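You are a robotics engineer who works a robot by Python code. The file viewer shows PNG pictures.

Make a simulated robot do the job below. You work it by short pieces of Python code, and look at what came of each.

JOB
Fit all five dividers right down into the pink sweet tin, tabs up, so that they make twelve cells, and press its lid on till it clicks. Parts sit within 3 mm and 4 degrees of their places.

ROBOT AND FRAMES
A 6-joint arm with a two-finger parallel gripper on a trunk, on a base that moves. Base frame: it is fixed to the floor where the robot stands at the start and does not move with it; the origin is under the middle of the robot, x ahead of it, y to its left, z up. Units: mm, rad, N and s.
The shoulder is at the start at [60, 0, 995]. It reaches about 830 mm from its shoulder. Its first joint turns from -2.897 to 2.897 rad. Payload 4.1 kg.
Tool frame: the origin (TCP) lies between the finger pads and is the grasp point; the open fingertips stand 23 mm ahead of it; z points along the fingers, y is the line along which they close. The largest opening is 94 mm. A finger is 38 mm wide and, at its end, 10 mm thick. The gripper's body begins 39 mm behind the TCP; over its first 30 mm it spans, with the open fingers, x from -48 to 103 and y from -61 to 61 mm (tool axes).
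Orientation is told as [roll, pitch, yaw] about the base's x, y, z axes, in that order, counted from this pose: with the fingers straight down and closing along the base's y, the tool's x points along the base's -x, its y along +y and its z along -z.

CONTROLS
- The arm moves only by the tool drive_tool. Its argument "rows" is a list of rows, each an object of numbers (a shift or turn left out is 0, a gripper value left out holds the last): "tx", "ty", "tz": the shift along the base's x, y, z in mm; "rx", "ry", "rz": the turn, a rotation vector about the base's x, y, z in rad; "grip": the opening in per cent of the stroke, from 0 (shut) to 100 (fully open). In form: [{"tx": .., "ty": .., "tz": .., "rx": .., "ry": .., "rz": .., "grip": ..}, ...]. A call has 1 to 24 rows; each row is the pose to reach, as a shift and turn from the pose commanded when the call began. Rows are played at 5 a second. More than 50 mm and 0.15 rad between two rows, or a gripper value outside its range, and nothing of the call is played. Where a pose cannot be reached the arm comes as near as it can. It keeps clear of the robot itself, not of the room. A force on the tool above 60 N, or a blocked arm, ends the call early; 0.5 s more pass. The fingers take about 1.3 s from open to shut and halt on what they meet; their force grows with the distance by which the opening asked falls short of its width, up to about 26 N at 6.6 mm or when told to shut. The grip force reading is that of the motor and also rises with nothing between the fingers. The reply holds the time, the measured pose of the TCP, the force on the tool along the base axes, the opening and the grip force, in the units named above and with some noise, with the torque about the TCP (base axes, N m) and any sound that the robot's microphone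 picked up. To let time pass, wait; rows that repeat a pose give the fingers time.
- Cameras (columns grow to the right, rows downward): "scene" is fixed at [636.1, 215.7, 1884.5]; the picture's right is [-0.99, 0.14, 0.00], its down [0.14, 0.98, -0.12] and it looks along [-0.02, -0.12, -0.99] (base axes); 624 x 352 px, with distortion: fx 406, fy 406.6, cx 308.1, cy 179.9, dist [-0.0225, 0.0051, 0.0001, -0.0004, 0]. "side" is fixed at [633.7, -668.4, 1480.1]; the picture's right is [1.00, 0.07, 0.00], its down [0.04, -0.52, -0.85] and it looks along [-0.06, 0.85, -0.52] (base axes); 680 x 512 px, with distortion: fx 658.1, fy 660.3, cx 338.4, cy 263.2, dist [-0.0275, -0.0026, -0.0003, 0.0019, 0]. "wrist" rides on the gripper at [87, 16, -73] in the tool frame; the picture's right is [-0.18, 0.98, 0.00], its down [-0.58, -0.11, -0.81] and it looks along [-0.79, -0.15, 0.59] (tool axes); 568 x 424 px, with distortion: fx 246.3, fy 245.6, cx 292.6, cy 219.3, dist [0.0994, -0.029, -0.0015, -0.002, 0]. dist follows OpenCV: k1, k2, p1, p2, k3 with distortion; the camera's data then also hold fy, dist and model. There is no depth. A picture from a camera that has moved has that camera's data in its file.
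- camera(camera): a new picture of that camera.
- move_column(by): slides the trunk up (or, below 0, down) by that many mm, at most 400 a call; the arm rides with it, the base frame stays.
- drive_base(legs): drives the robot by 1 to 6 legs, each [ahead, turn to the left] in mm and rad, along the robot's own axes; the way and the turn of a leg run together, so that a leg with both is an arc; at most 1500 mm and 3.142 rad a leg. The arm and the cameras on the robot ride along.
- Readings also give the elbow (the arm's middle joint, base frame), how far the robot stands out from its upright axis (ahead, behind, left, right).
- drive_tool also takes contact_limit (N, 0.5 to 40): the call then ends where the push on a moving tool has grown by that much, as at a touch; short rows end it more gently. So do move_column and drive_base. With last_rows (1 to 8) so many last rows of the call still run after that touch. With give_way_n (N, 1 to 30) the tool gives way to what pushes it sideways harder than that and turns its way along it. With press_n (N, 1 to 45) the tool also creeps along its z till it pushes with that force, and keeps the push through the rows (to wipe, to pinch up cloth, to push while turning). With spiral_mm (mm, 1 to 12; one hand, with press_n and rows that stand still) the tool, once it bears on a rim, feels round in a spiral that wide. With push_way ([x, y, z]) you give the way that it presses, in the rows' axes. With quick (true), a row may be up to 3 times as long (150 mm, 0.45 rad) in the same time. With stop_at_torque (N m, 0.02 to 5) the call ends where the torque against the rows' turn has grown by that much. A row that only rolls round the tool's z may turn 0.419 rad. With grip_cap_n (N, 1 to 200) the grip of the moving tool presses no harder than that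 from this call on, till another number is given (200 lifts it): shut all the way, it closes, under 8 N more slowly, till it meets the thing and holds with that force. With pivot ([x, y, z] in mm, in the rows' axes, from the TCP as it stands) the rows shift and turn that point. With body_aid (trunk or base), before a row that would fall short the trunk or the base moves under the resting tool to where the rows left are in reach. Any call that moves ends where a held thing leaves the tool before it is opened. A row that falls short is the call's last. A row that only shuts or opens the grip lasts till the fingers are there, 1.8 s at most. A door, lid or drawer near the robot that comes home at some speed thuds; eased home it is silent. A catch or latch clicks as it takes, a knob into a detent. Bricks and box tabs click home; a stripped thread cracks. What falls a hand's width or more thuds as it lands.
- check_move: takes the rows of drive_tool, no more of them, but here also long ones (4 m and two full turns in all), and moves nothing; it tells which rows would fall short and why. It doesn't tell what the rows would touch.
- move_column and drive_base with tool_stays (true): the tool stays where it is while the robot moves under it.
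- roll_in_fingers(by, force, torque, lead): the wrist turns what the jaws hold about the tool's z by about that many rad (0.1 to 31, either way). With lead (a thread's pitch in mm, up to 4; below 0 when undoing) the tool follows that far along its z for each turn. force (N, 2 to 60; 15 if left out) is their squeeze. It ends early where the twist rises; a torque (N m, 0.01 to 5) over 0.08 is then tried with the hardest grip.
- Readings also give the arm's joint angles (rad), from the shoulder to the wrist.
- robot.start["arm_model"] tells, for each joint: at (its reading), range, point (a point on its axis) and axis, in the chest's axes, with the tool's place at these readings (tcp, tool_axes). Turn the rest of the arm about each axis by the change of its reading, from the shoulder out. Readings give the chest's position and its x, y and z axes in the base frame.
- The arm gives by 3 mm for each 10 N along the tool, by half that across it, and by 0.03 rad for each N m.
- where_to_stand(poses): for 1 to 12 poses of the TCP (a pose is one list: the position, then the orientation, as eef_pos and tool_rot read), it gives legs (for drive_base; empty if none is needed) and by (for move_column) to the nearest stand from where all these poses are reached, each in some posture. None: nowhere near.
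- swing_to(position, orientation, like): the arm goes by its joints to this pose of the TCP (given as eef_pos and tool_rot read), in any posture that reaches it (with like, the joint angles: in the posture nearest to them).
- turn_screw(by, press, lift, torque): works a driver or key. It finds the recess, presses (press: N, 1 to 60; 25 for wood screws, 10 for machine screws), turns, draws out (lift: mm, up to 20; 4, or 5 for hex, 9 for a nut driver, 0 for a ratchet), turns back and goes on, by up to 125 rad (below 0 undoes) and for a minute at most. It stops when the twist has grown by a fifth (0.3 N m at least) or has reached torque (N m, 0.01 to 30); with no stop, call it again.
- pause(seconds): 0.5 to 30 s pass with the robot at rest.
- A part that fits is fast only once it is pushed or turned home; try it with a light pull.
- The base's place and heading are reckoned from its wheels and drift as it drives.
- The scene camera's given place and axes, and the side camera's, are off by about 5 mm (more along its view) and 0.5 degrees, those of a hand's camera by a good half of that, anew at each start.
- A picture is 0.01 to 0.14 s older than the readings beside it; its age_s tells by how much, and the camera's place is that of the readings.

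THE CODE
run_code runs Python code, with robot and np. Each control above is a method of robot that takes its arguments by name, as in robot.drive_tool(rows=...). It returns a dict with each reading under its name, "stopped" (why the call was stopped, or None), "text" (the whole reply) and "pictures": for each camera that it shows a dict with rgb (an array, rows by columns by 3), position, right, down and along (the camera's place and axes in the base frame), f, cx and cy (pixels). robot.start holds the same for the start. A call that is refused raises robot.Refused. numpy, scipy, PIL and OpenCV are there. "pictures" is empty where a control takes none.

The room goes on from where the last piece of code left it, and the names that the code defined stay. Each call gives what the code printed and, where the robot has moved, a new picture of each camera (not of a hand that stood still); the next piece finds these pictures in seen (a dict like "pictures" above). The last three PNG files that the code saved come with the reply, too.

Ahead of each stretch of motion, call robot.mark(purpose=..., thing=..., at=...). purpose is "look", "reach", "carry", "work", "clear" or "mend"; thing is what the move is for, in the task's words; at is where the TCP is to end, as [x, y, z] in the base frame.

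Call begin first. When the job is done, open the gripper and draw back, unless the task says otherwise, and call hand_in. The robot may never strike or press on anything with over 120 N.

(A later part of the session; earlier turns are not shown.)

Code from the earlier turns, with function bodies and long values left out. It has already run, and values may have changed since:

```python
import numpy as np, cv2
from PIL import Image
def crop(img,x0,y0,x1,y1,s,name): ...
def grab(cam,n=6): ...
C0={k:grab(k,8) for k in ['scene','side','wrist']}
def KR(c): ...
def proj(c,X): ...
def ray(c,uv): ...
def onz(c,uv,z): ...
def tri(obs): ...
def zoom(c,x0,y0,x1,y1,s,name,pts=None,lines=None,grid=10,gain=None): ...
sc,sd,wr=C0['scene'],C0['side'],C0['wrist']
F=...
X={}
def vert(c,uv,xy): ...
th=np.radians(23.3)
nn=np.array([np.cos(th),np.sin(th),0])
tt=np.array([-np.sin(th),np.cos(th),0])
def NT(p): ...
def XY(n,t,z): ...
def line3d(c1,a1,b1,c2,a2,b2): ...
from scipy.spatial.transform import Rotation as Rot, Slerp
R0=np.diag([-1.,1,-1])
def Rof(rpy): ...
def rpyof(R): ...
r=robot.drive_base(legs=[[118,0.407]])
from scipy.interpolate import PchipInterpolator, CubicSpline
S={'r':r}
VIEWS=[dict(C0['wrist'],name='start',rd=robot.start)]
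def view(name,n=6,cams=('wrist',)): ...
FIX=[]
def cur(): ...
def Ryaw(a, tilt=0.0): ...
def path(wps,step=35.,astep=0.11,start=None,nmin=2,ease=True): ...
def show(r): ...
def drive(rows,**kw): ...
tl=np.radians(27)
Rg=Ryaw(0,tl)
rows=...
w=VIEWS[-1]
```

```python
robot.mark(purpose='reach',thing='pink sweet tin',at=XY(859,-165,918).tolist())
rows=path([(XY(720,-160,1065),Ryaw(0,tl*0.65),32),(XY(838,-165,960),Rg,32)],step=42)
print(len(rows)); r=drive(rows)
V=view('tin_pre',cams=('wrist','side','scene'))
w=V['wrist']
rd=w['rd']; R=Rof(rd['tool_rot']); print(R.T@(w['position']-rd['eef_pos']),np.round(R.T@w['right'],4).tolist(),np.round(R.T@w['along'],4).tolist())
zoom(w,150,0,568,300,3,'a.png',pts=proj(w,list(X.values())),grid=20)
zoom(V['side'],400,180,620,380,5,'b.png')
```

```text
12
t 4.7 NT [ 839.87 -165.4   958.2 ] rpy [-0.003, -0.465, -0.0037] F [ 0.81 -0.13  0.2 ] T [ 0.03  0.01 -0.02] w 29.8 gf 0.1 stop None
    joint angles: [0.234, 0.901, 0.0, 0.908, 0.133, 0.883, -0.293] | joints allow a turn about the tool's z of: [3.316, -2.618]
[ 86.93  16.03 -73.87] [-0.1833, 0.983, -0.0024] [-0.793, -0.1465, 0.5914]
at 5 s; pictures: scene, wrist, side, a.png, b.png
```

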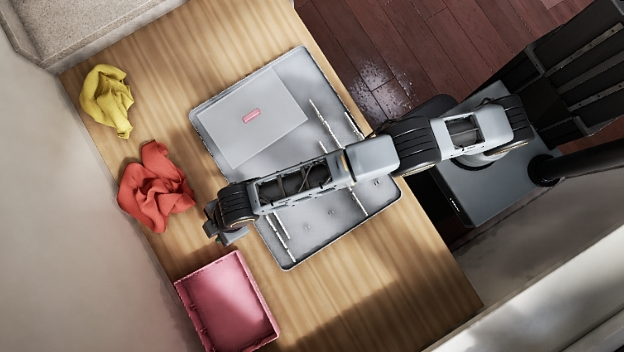

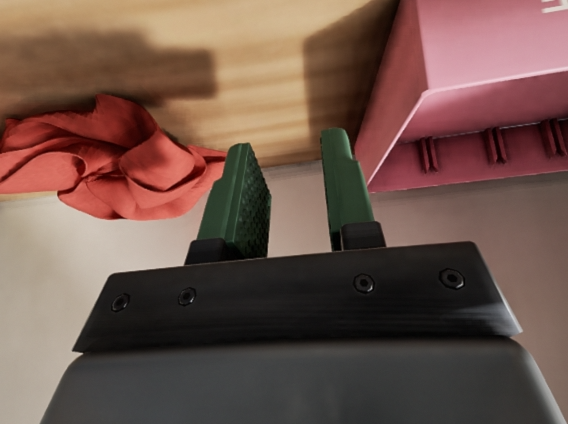

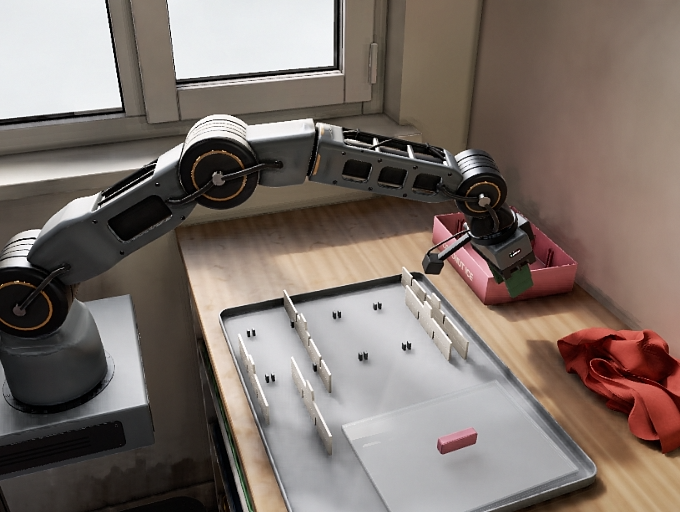

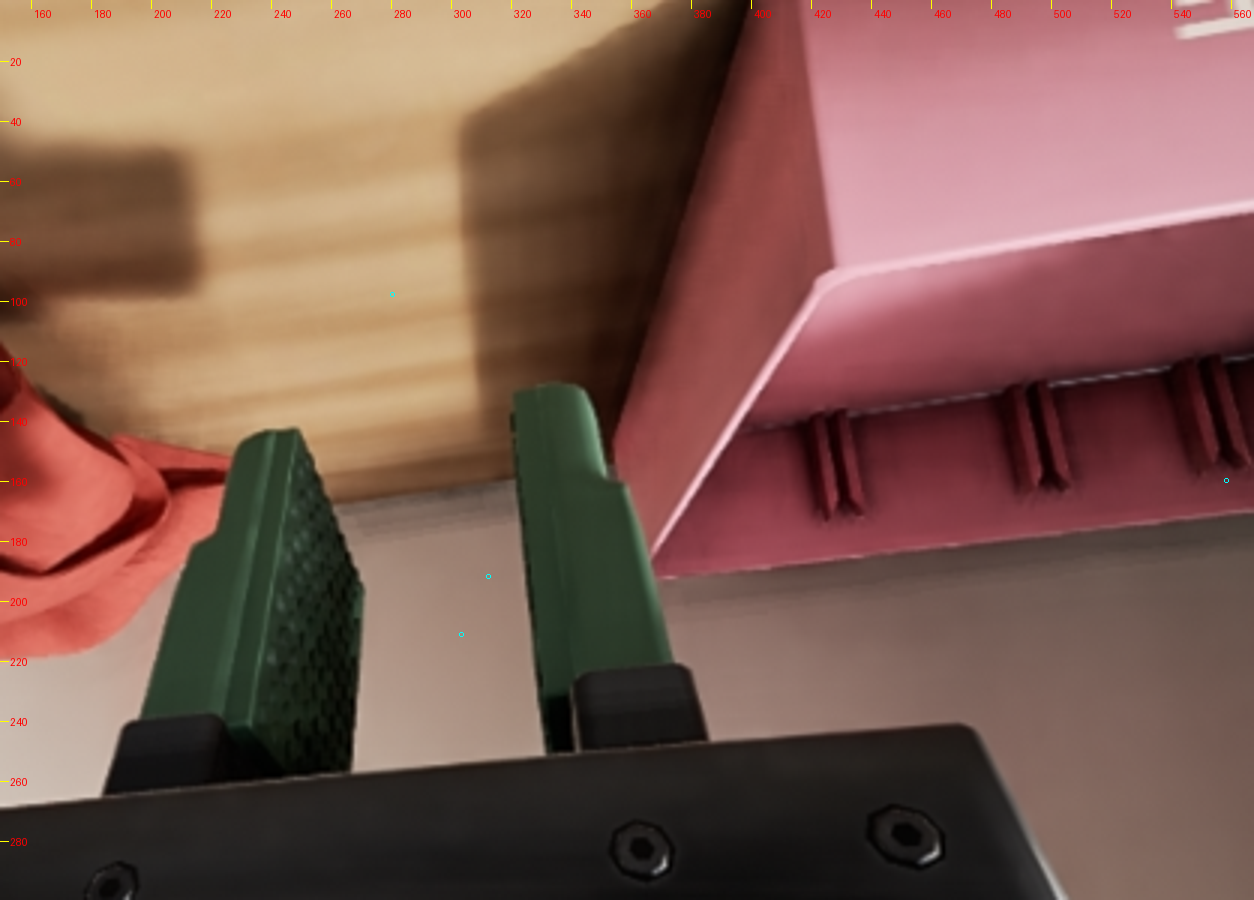

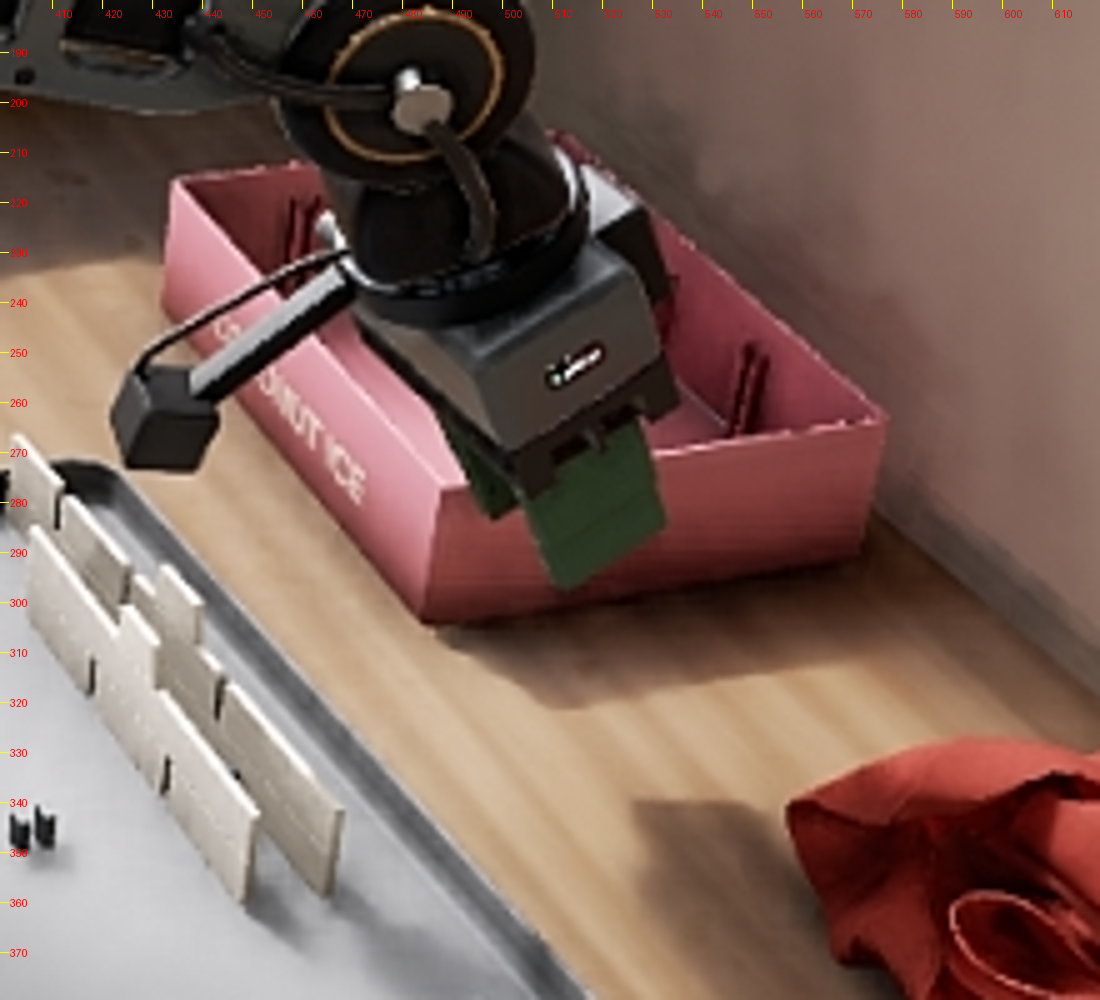

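```python
zoom(V['scene'],158,228,292,352,9,'a.png')
d=np.abs(V['scene']['rgb'].astype(int)-C0['scene']['rgb']).sum(2); d2=np.abs(V['side']['rgb'].astype(int)-C0['side']['rgb']).sum(2)
Image.fromarray(np.clip(d2,0,255).astype(np.uint8)).resize((1360,1024)).save('b.png')
for k,ob in {'Tnl':[(V['side'],(487.5,277)),(V['wrist'],(423.5,89.5))],'Tnr':[(V['side'],(577,262.5)),(V['wrist'],(366.5,192))]}.items():
    x,e=tri(ob); print(k,NT(x),e)
print(NT(onz(V['side'],[(487.5,277),(577,262.5),(433.5,215),(511,205)],911)))
print(NT(onz(V['wrist'],[(423.5,89.5),(366.5,192),(566,67),(566,170)],911)))
```

```text
Tnl [ 836.71 -104.86  913.22] [[0.4, -1.7], [-2.5, -6.2]]
Tnr [1003.66 -109.32  911.32] [[-0.1, -2.7], [-2.6, -3.2]]
[[ 835.51 -106.06  911.  ]
 [ 998.92 -116.17  911.  ]
 [ 849.8   116.81  911.  ]
 [1010.3   105.33  911.  ]]
[[ 844.92 -100.89  911.  ]
 [1020.3  -104.58  911.  ]
 [ 849.63  -43.44  911.  ]
 [1036.15   95.24  911.  ]]
at 5 s; pictures: a.png, b.png
```

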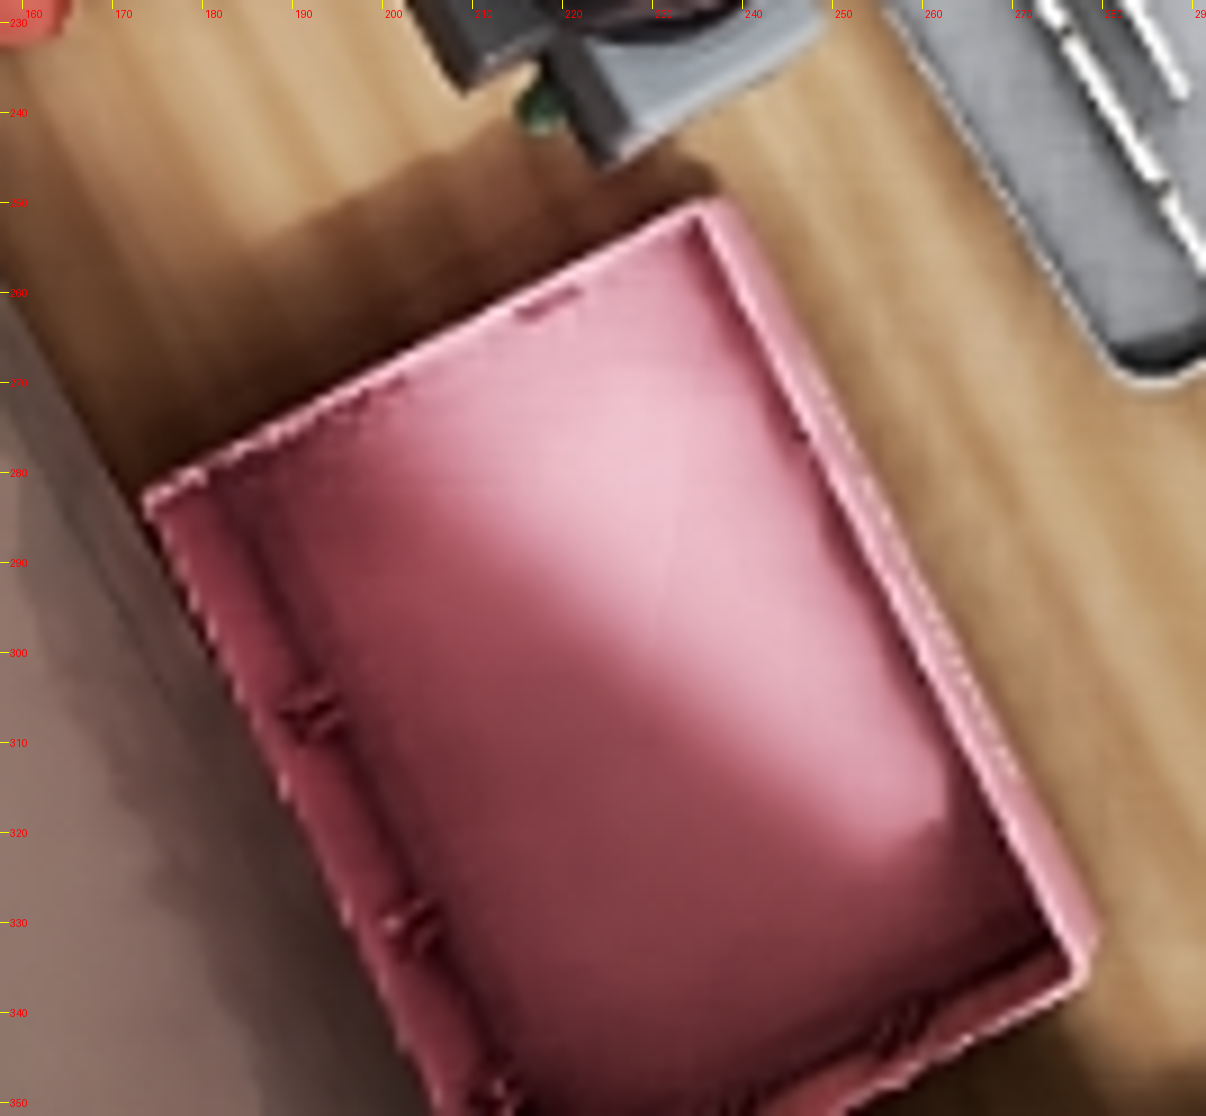

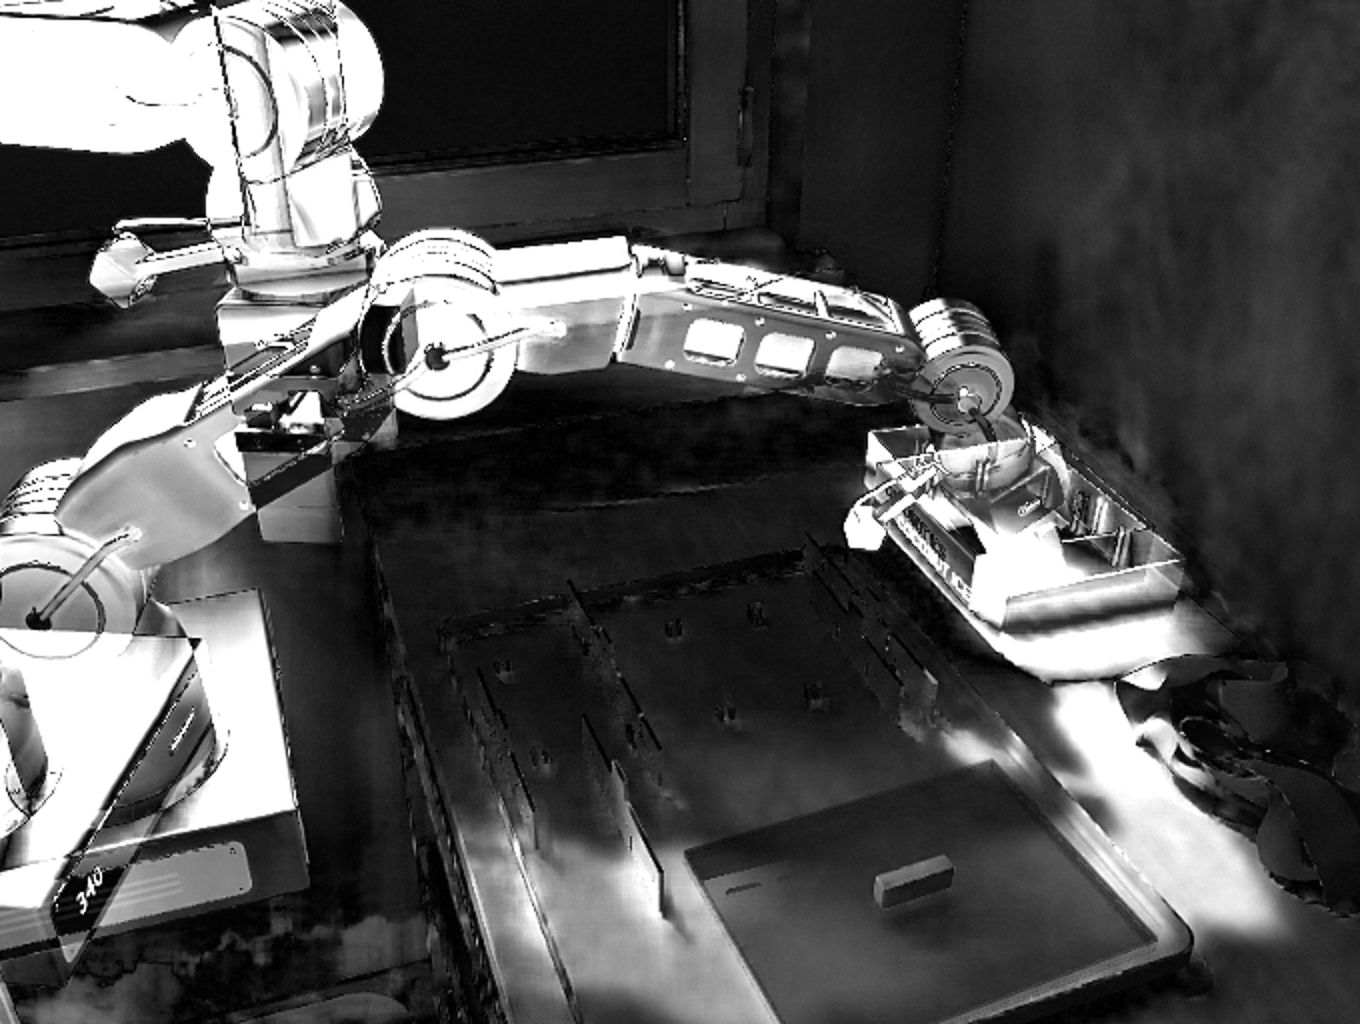

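```python
zoom(VIEWS[1],245,120,395,180,10,'a.png')
zoom(VIEWS[2],340,0,568,210,6,'b.png')
zoom(VIEWS[1],10,0,330,190,5,'c.png',gain=(100,255))
```

```text
at 5 s; pictures: a.png, b.png, c.png
```

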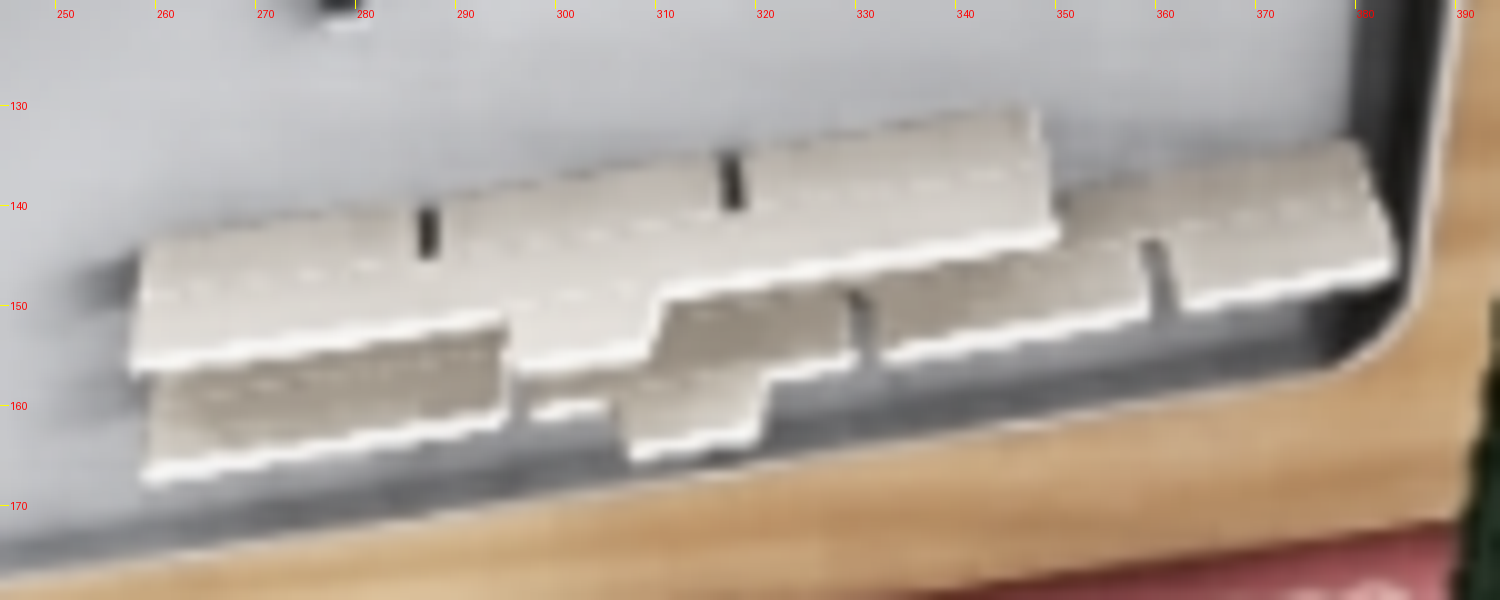

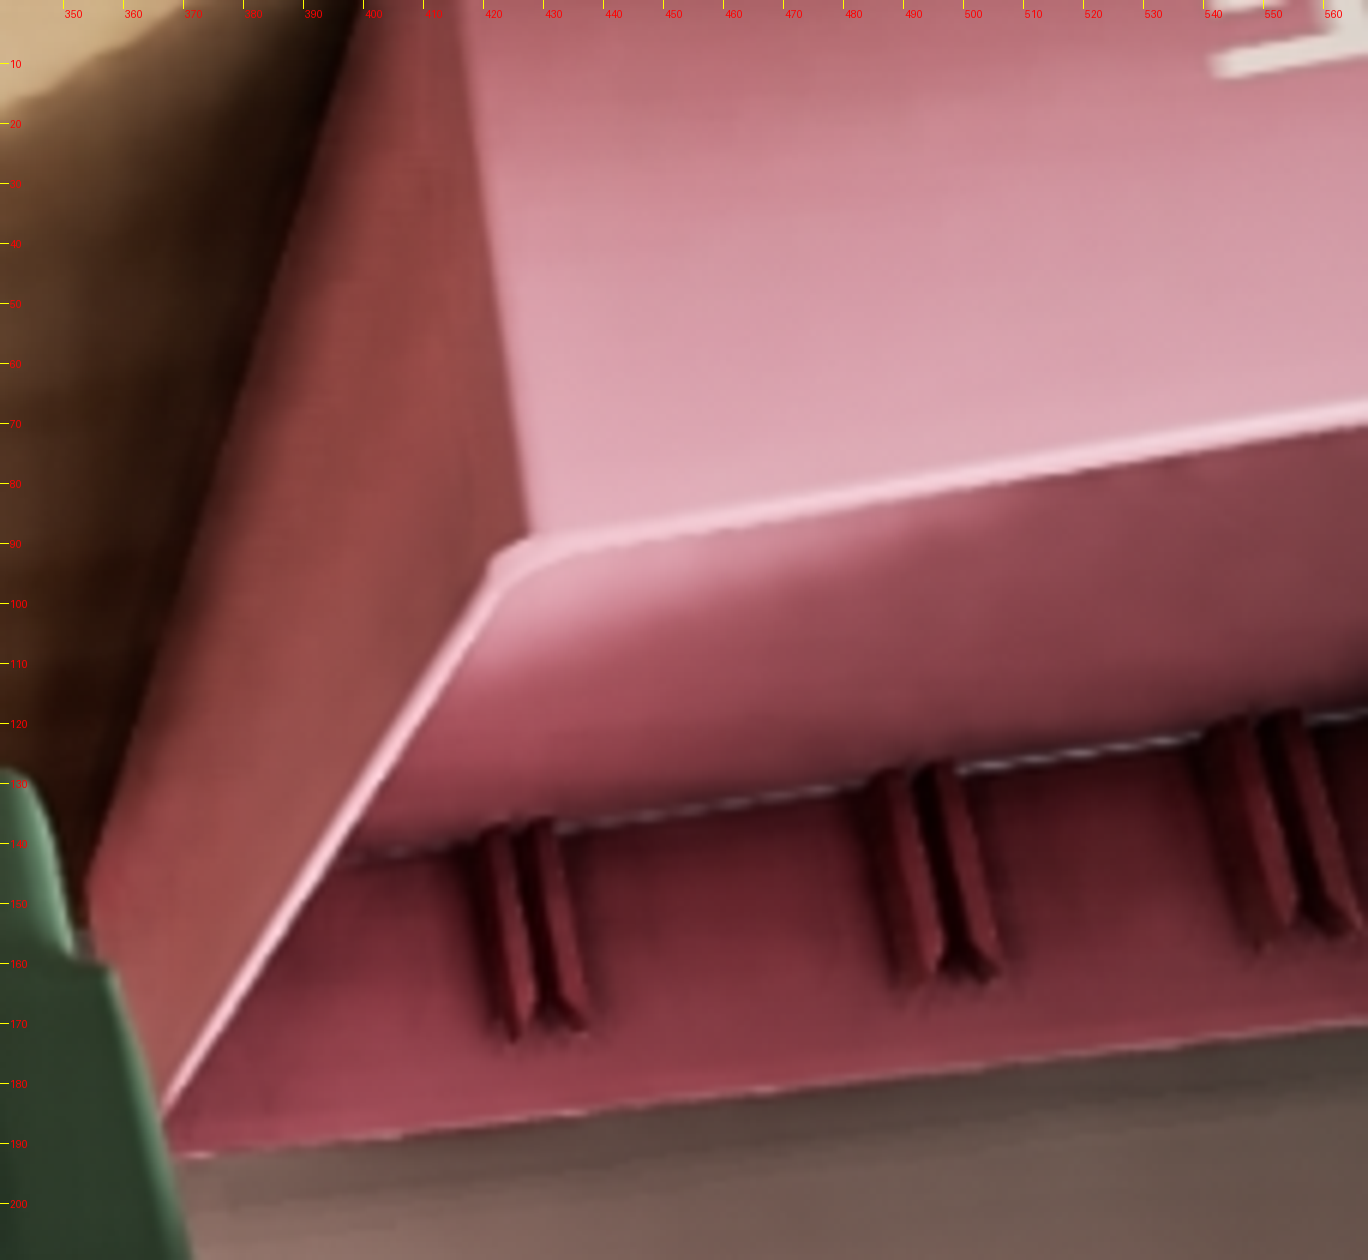

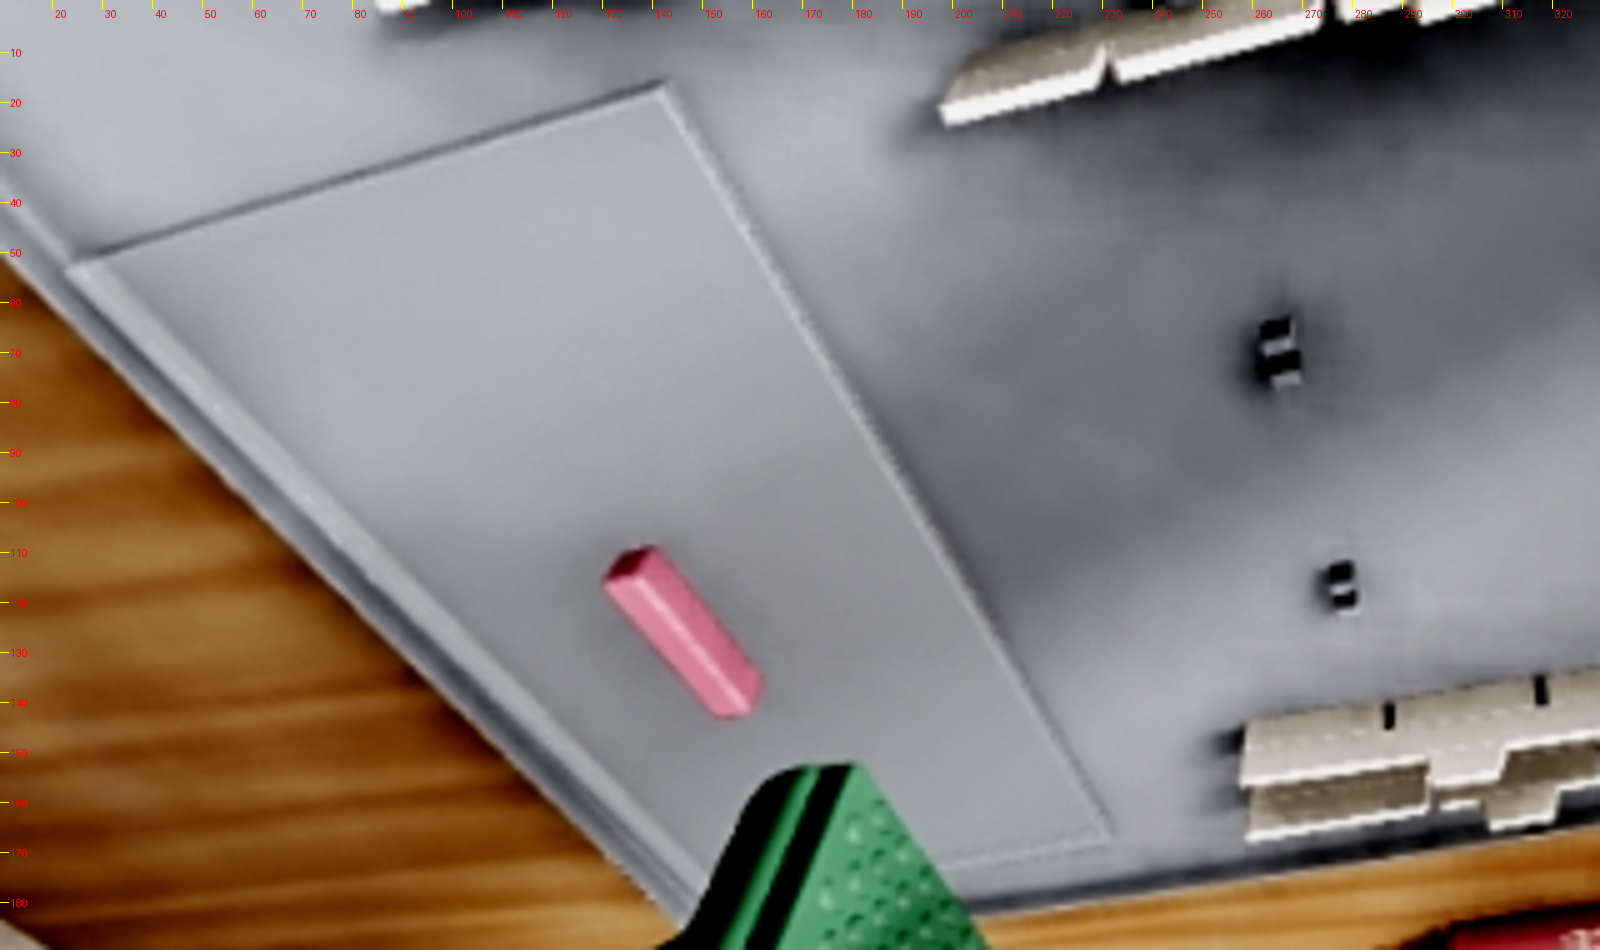

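```python
from scipy.optimize import least_squares
Q=np.array([nn,tt,[0,0,1.]])   # base -> NT
PAR={}  # name: [value, prior mean, prior sigma]
def addp(name,val,sig): 
    val=np.atleast_1d(np.array(val,float)); PAR[name]=[val.copy(),val.copy(),np.broadcast_to(np.array(sig,float),val.shape).copy()]
def pv(): return {k:v[0] for k,v in PAR.items()}
addp('he',[0]*6,[2.5]*3+[.005]*3); addp('scene',[0]*6,[5,5,8]+[.009]*3); addp('side',[0]*6,[5,5,8]+[.009]*3); addp('odo',[0]*3,[4,4,.01])
CAM={'scene':C0['scene'],'side':C0['side']}
def regview(q,sp=0.4,sr=0.001):
    CAM[q['name']]=q; addp('v_'+q['name'],[0]*6,[sp]*3+[sr]*3)
for q in VIEWS: regview(q)
def rv2m(v): return cv2.Rodrigues(np.array(v,float))[0]
_kr={}
def camof(name,p):
    c=CAM[name]
    if name not in _kr: _kr[name]=KR(c)
    K,R,pos,d=_kr[name]; R=R@Q.T; pos=Q@pos
    if name in('scene','side'): e=p[name]
    else:
        e=p['he']; v=p['v_'+name]; pos=pos+v[:3]; R=R@rv2m(v[3:]).T
    pos=pos+R.T@e[:3]; R=rv2m(e[3:]).T@R
    if name in('start','scene','side') and name=='start':
        o=p['odo']; Ro=rv2m([0,0,o[2]]); pos=Ro@pos+[o[0],o[1],0]; R=R@Ro.T
    return K,R,pos,d
def prj(cam,X):
    K,R,p,d=cam; Y=(np.atleast_2d(X)-p)@R.T; x=Y[:,0]/Y[:,2]; y=Y[:,1]/Y[:,2]; r2=x*x+y*y
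    k=1+d[0]*r2+d[1]*r2**2
    xd=x*k+2*d[2]*x*y+d[3]*(r2+2*x*x); yd=y*k+d[2]*(r2+2*y*y)+2*d[3]*x*y
    return np.c_[K[0,0]*xd+K[0,2],K[1,1]*yd+K[1,2]]
def und(name,uv):
    K,R,p,d=KR(CAM[name]); n=cv2.undistortPointsIter(np.array(uv,float).reshape(-1,1,2),K,d,None,None,(3,100,1e-10)).reshape(-1,2)
    return np.c_[n,np.ones(len(n))]
def place(pose,L):
    L=np.atleast_2d(np.array(L,float)); c,s=np.cos(pose[2]),np.sin(pose[2])
    return np.c_[pose[0]+c*L[:,0]-s*L[:,1],pose[1]+s*L[:,0]+c*L[:,1],L[:,2]]
OBS=[]
def opt(cam,fn,uv,sig=0.5,tag=''): OBS.append(dict(k='p',cam=cam,fn=fn,uv=np.atleast_2d(np.array(uv,float)),sig=sig,tag=tag))
def oln(cam,fn,uv,sig=0.5,tag=''): OBS.append(dict(k='l',cam=cam,fn=fn,n=und(cam,uv),uv=np.atleast_2d(np.array(uv,float)),sig=sig,tag=tag))
def ores(o,p,cams):
    if o['k']=='f': return np.atleast_1d(o['fn'](p))
    if o['cam'] not in cams: cams[o['cam']]=camof(o['cam'],p)
    cam=cams[o['cam']]; Xs=np.atleast_2d(o['fn'](p))
    if o['k']=='p': return (prj(cam,Xs)-o['uv']).ravel()
    Y=(Xs-cam[2])@cam[1].T; N=np.cross(Y[0],Y[1]); N/=np.hypot(N[0],N[1])
    return (o['n']@N)*cam[0][0,0]
class Spy(dict):
    def __init__(s,d): super().__init__(d); s.used=set()
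    def __getitem__(s,k): s.used.add(k); return super().__getitem__(k)
def solve(free=None,iters=8,verbose=True,obs=None):
    obs=OBS if obs is None else obs
    names=[k for k in PAR if free is None or k in free]; off={}; n=0
    for k in names: off[k]=n; n+=len(PAR[k][0])
    for o in obs:
        if 'dep' not in o:
            sp=Spy(pv()); ores(o,sp,{}); o['dep']=sp.used
    for it in range(iters):
        p=pv(); cams={}; r0=[ores(o,p,cams)/o['sig'] for o in obs]; ix=np.r_[0,np.cumsum([len(x) for x in r0])]
        J=np.zeros((ix[-1],n))
        for k in names:
            os_=[i for i,o in enumerate(obs) if k in o['dep']]
            for j in range(len(p[k])):
                h=min(PAR[k][2][j]*1e-3,1e-3); q=dict(p); q[k]=p[k].copy(); q[k][j]+=h
                cs={} if (k in('he','scene','side','odo') or k.startswith('v_')) else cams
                for i in os_: J[ix[i]:ix[i+1],off[k]+j]=(ores(obs[i],q,cs)/obs[i]['sig']-r0[i])/h
        rr=np.concatenate(r0); w=1/np.sqrt(np.maximum(1,np.abs(rr)/2))
        sg=np.concatenate([PAR[k][2] for k in names]); dp=np.concatenate([PAR[k][0]-PAR[k][1] for k in names])
        Js=J*w[:,None]*sg; H=Js.T@Js+np.eye(n); dx=-np.linalg.solve(H,Js.T@(rr*w)+dp/sg)*sg
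        for k in names: PAR[k][0]=PAR[k][0]+dx[off[k]:off[k]+len(PAR[k][0])]
        if np.abs(dx/sg).max()<2e-3: break
    sd_=np.sqrt(np.diag(np.linalg.inv(H)))*sg
    global SD; SD={k:sd_[off[k]:off[k]+len(PAR[k][0])] for k in names}
    if verbose: print('rms',np.sqrt((rr**2).mean()).round(2),len(rr),'it',it)
def rep(*names):
    for k in names: print(k,np.round(PAR[k][0],4).tolist(),'+-',np.round(SD.get(k,0),4).tolist())
def bad(thr=2):
    p=pv(); cams={}
    for o in OBS:
        e=ores(o,p,cams)
        if np.sqrt((e**2).mean())>thr*o['sig']: print('bad',o.get('cam'),o['tag'],np.round(e[:6],1))
# models: divider local y along its length, x across; z absolute
addp('ztab',858,20); addp('dz',4,3); addp('hd',32,3); addp('Ll',217,4); addp('Ls',158,4); addp('tin',[162,222,53],3)
for k in ['L1','L2','S1','S2','S3']:
    c=NT((X[k+'far']+X[k+'near'])/2); d=NT(X[k+'far']-X[k+'near']); addp(k,[c[0],c[1],np.arctan2(-d[0],d[1])],[20,20,.1])
def dend(k,s,top=1): return lambda p: place(p[k],[0,s*p['Ll' if k[0]=='L' else 'Ls'][0]/2,p['ztab'][0]+p['dz'][0]+top*p['hd'][0]])
for k in ['L1','L2','S1','S2','S3']:
    for nm,s in(('far',1),('near',-1)):
        opt('scene',dend(k,s),F[k+nm][0],0.5,k+nm); opt('side',dend(k,s),F[k+nm][1],0.5,k+nm)
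for k,uv in [('L1',(329.5,392.4)),('S1',(267.6,424.2)),('S2',(329.9,454.9)),('L2',(464.5,359)),('S3',(448.3,360.3))]: opt('side',dend(k,-1,0),uv,0.6,k+'bot')
for k,s,uv in [('S1',-1,(330.8,80.6)),('S2',-1,(305.7,140)),('S2',1,(408.8,78.2)),('L1',-1,(376.9,122.3)),('S3',1,(516.3,152.3)),('L2',1,(560.6,143.4))]: opt('start',dend(k,s),uv,0.5,k)
for k,s,uv in [('L1',-1,(198.2,22.5)),('S3',-1,(257.6,156)),('S3',1,(350,142.8)),('L2',-1,(258.7,166.8)),('L2',1,(383.8,145.9))]: opt('based',dend(k,s),uv,0.5,k)
addp('T0',[912,-54,0],[20,20,.1]); addp('T1',[923,0,-.06],[20,20,.1])
def tcor(k,a,b,top=1): return lambda p: place(p[k],[a*p['tin'][0]/2,b*p['tin'][1]/2,p['ztab'][0]+top*p['tin'][2]])
def tedge(k,A,B): return lambda p: np.r_[tcor(k,*A)(p),tcor(k,*B)(p)]
for nm,(a,b) in {'Tfl':(-1,1),'Tfr':(1,1),'Tnr':(1,-1),'Tnl':(-1,-1)}.items():
    opt('scene',tcor('T0',a,b),F[nm][0],0.7,nm); opt('side',tcor('T0',a,b),F[nm][1],0.7,nm)
opt('side',tcor('T0',-1,-1,0),(499.5,325.4),0.7)
opt('based',tcor('T0',1,-1),(309.8,243.2),0.7); opt('based',tcor('T0',-1,-1),(299,202),0.7); opt('based',tcor('T0',-1,-1,0),(298.7,184.5),0.7); opt('based',tcor('T0',1,1),(402.8,234.5),0.7)
for (a,b),uv in {(-1,-1):(487.5,277),(1,-1):(577,262.5),(-1,1):(433.5,215)}.items(): opt('side',tcor('T1',a,b),uv,0.7,'T1')
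for (a,b),uv in {(-1,-1):(236,249.2),(1,-1):(173,282.5),(-1,1):(278,336.5)}.items(): opt('scene',tcor('T1',a,b),uv,0.7,'T1')
oln('tin_pre',tedge('T1',(-1,-1,1),(-1,1,1)),[(440,86.5),(500,76.3),(565,66)],0.5,'nearrim')
oln('tin_pre',tedge('T1',(1,-1,1),(1,1,1)),[(373,192.3),(467,181.2),(560,170.2)],0.5,'farrim')
oln('tin_pre',tedge('T1',(-1,-1,1),(1,-1,1)),[(419,97),(393,140),(367,183)],0.7,'rightrim')
oln('tin_pre',tedge('T1',(-1,-1,0),(1,-1,0)),[(399,1),(373,86),(354,145)],1.0,'rightbot')
solve(); rep('he','scene','side','odo','ztab','dz','hd','Ll','Ls','tin','T0','T1','L1','L2','S1','S2','S3'); bad()
```

```text
rms 0.44 122 it 2
he [0.6447, 0.2519, 2.6776, 0.0032, -0.0021, 0.0014] +- [2.135, 2.2114, 1.8107, 0.0025, 0.0025, 0.0023]
scene [0.6146, -1.1348, -5.2293, -0.0011, 0.0016, -0.0002] +- [4.219, 4.1692, 3.2252, 0.0043, 0.0044, 0.003]
side [-2.2764, 0.7365, -1.965, 0.0056, 0.0033, -0.0007] +- [3.2221, 3.1507, 3.8775, 0.0026, 0.003, 0.0026]
odo [0.8553, -0.9207, -0.0055] +- [1.5691, 2.0686, 0.0028]
ztab [863.4718] +- [2.5998]
dz [4.397] +- [1.1374]
hd [32.0941] +- [0.5936]
Ll [217.0799] +- [1.0047]
Ls [157.5824] +- [0.7419]
tin [162.4929, 223.5037, 53.3429] +- [1.0292, 1.1255, 0.9246]
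T0 [912.019, -53.5233, -0.0018] +- [2.0885, 2.5646, 0.0045]
T1 [926.5549, 1.5744, -0.0657] +- [2.1448, 2.5249, 0.0045]
L1 [526.965, -118.013, 0.0149] +- [2.0325, 2.3081, 0.0046]
L2 [735.4378, -115.2437, 0.0132] +- [1.9343, 2.3646, 0.0046]
S1 [434.1569, -177.8623, 0.0136] +- [2.1915, 2.3402, 0.0055]
S2 [492.4673, -252.2801, 0.0146] +- [2.0771, 2.2946, 0.0049]
S3 [714.7829, -139.7161, -0.0196] +- [1.9277, 2.3265, 0.0054]
at 5 s; pictures: none, as the robot has not moved
```

```python
# nominal camera pose in the tool frame, from the pictures so far
def toolcam(q):
    rd=q['rd']; R=Rof(rd['tool_rot']); K,Rc,pos,d=KR(q); return R.T@(pos-rd['eef_pos']),Rc@R
for q in VIEWS: print(toolcam(q)[0],Rot.from_matrix(toolcam(q)[1]).as_rotvec().round(4).tolist())
TC_p=np.array([87,16,-73.]); TC_R=Rot.from_matrix([toolcam(q)[1] for q in VIEWS]).mean().as_matrix()
def camtool(p):
    K,_,_,d=KR(VIEWS[0]); e=p['he']; return K,rv2m(e[3:]).T@TC_R,TC_p+TC_R.T@e[:3],d
def fingerlines(w):
    L=[]
    for s in(-1,1):
        y=s*w/2
        L.append(np.array([[19,y,-30],[19,y,23],[-19,y,23],[-19,y,-30]])); L.append(np.array([[19,y,23],[19,y+s*10,23],[19,y+s*10,0]]))
    return L
def dens(L,n=8): return np.concatenate([np.linspace(L[i],L[i+1],n) for i in range(len(L)-1)])
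ct=camtool(pv())
zoom(VIEWS[2],180,110,400,280,6,'a.png',lines=[prj(ct,dens(L)) for L in fingerlines(29.8)],gain=(0,170))
zoom(VIEWS[1],90,100,500,280,4,'b.png',lines=[prj(ct,dens(L)) for L in fingerlines(93.9)],gain=(0,220))
rd=VIEWS[1]['rd']; Rt=Q@Rof(rd['tool_rot']); pt=Q@rd['eef_pos']
zoom(FIX[0],260,100,360,200,10,'c.png',lines=[prj(camof('side',pv()),dens(L)@Rt.T+pt) for L in fingerlines(93.9)])
```

```text
[ 86.95  16.2  -72.97] [0.6766, 0.8146, -1.6114]
[ 85.25  16.07 -73.07] [0.6755, 0.8163, -1.6141]
[ 86.93  16.03 -73.87] [0.68, 0.8146, -1.6116]
at 5 s; pictures: a.png, b.png, c.png
```

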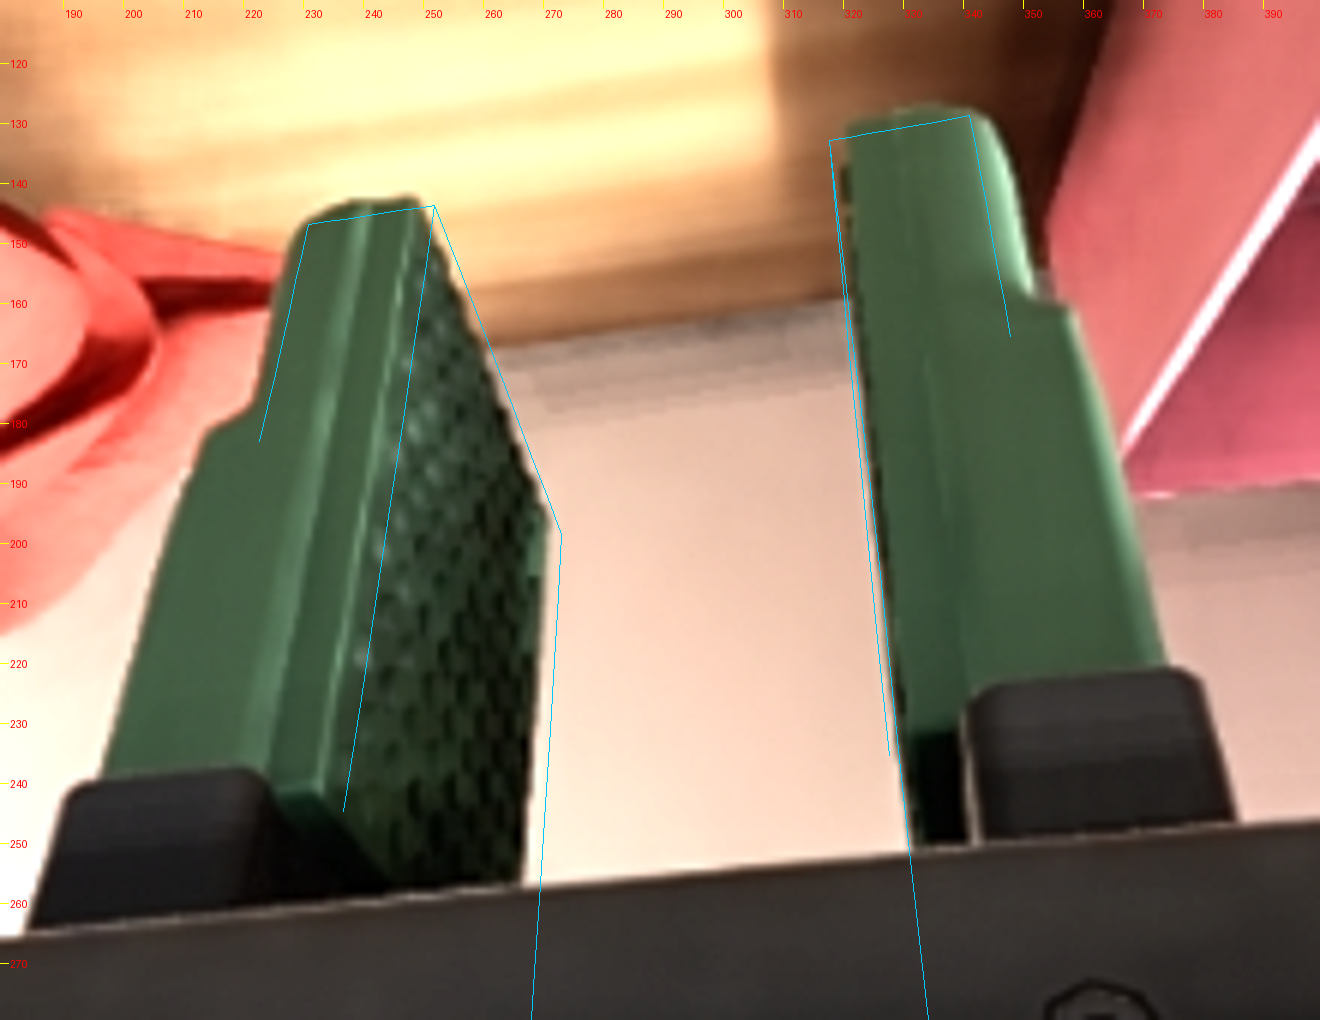

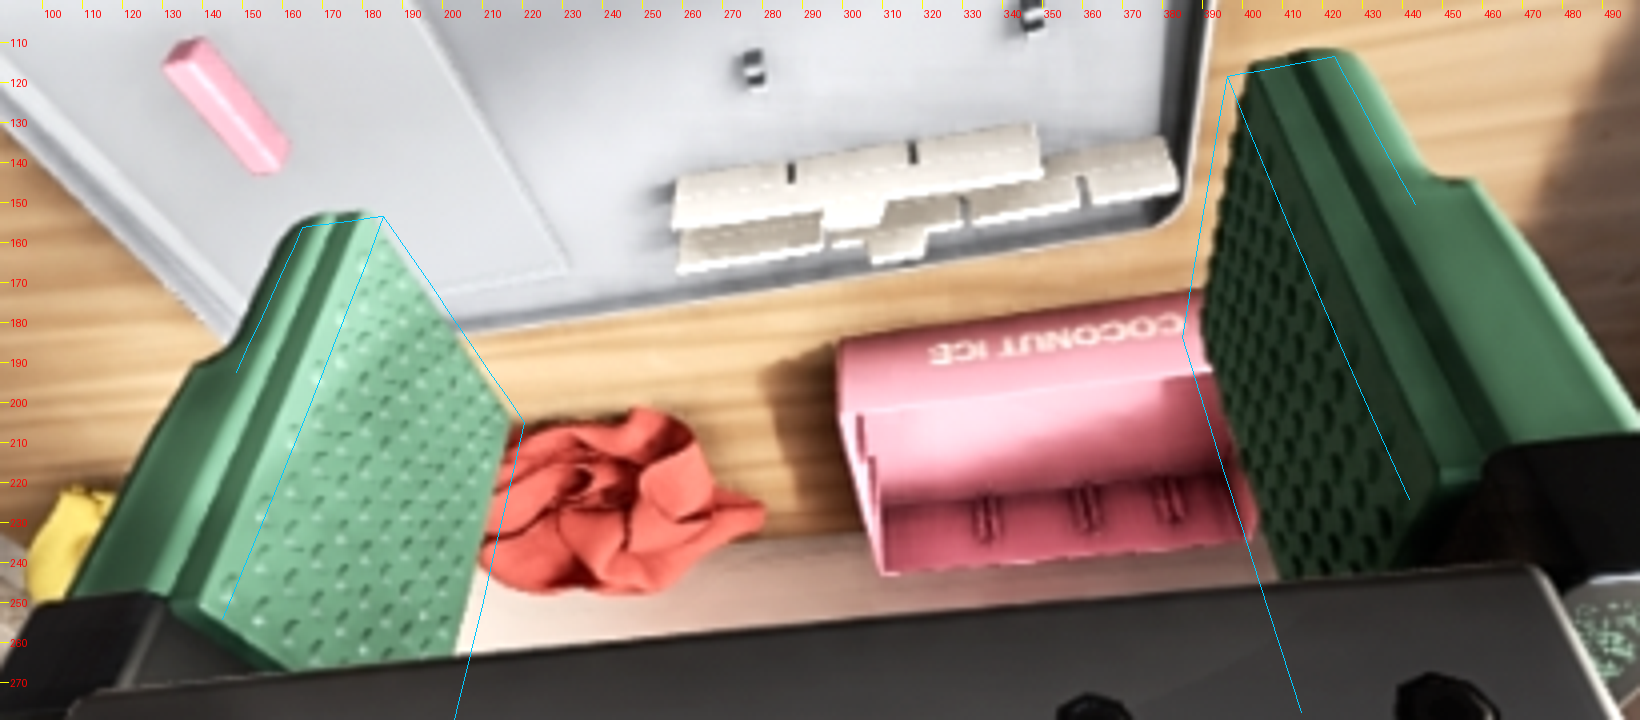

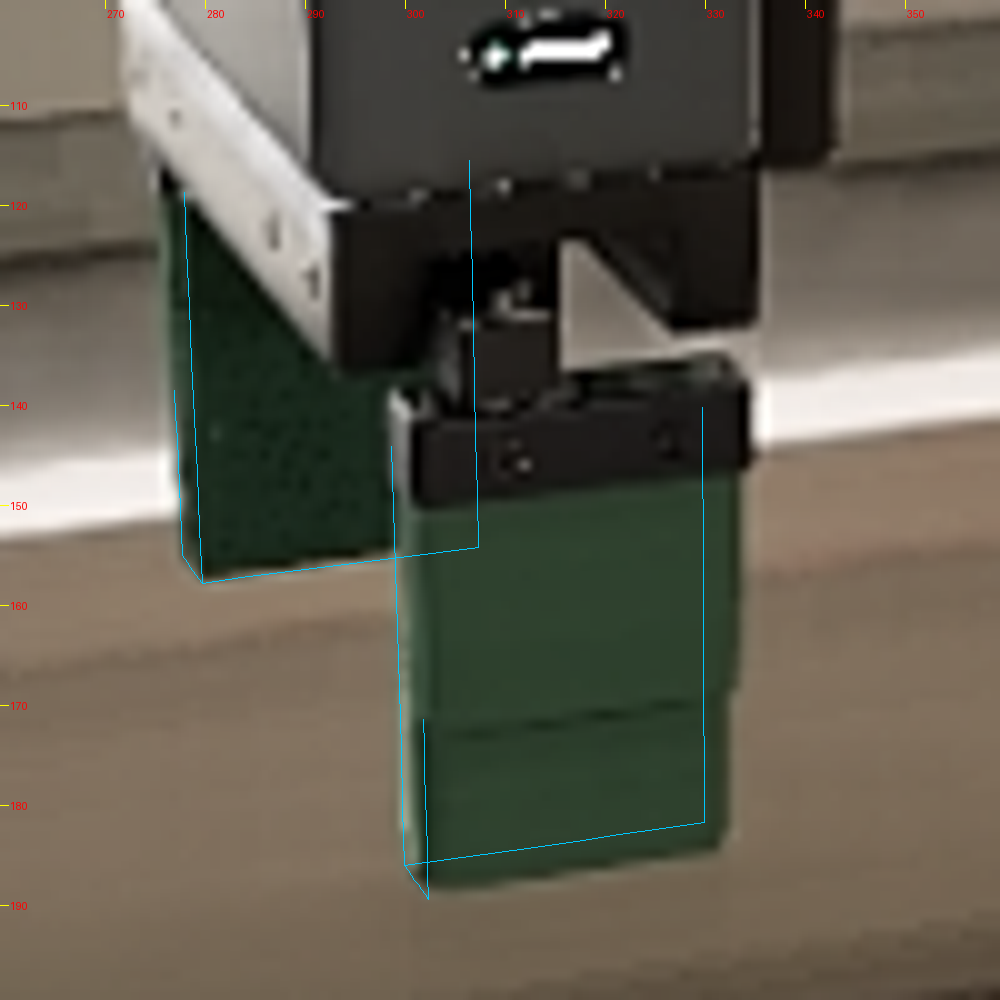

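```python
addp('fing',[19,0.7,22.7],[0.7,1,0.7])
def ofing(sx,sy,w,uv,sig=0.7):
    OBS.append(dict(k='f',fn=lambda p:(prj(camtool(p),np.array([sx*p['fing'][0],sy*(w/2+p['fing'][1]),p['fing'][2]]))[0]-uv),sig=sig,tag='fing'))
for sx,sy,w,uv in [(1,-1,93.9,(180.3,152.4)),(1,1,93.9,(401.8,115.8)),(1,-1,29.8,(247.5,142.2)),(1,1,29.8,(320.6,129.8)),(-1,-1,93.9,(217,204.5)),(-1,1,93.9,(389.5,182)),(-1,-1,29.8,(270,195))]: ofing(sx,sy,w,np.array(uv),0.8)
def toolpose(name,p):
    K,R,pos,d=camof(name,p); K,Rt,pt,d=camtool(p); Rw=R.T@Rt; return pos-Rw@pt,Rw
def ftool(name,L): 
    def f(p):
        o,Rw=toolpose(name,p); return np.atleast_2d(L)@Rw.T+o
    return f
oln('side',ftool('based',[[19,-57,23],[-19,-57,23]]),[(304,188),(330,184.5)],0.8,'ftip')
oln('side',ftool('based',[[19,47,23],[-19,47,23]]),[(281,156.8),(298,154.3)],0.8,'ftip')
opt('side',ftool('based',[0,-57,23]),(317,186.3),0.8,'ftip')
solve(); rep('he','fing','side','odo','ztab','tin','T1'); bad()
p=pv(); T=p['T1']; zr=p['ztab'][0]+p['tin'][2]
g=place(T,[-p['tin'][0]/2+27.5,-p['tin'][1]/2+0.8,zr+7.5])[0]; print(g,zr)
Rg=Ryaw(T[2],tl); G=XY(*g); pre=G-Rg[:,2]*42
print(NT(pre))
rows=path([(pre+[0,0,3],Rg,32),(G,Rg,32)],step=30)
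print(len(rows),robot.check_move(rows=rows)['text'])
```

```text
rms 0.49 142 it 4
he [0.9325, 0.6991, 4.8079, 0.002, -0.0025, 0.0009] +- [0.3255, 0.6419, 0.799, 0.0021, 0.0023, 0.0018]
fing [18.6565, 1.3361, 22.8261] +- [0.2196, 0.2642, 0.6372]
side [-0.9126, 2.196, 0.5023, 0.0068, 0.0043, -0.0019] +- [2.4676, 2.0087, 3.133, 0.0022, 0.0026, 0.0022]
odo [1.3835, -0.45, -0.0048] +- [1.2522, 1.8576, 0.0027]
ztab [863.5903] +- [1.5085]
tin [162.359, 223.1614, 53.3973] +- [1.0088, 1.0603, 0.8958]
T1 [928.4626, 1.1265, -0.0654] +- [1.6534, 1.0205, 0.0042]
bad None fing [0.  2.3]
[ 867.65 -105.91  924.49] 916.9876143192208
[ 848.63 -104.66  961.91]
6 every row is in reach
at 5 s; pictures: scene, wrist, side
```

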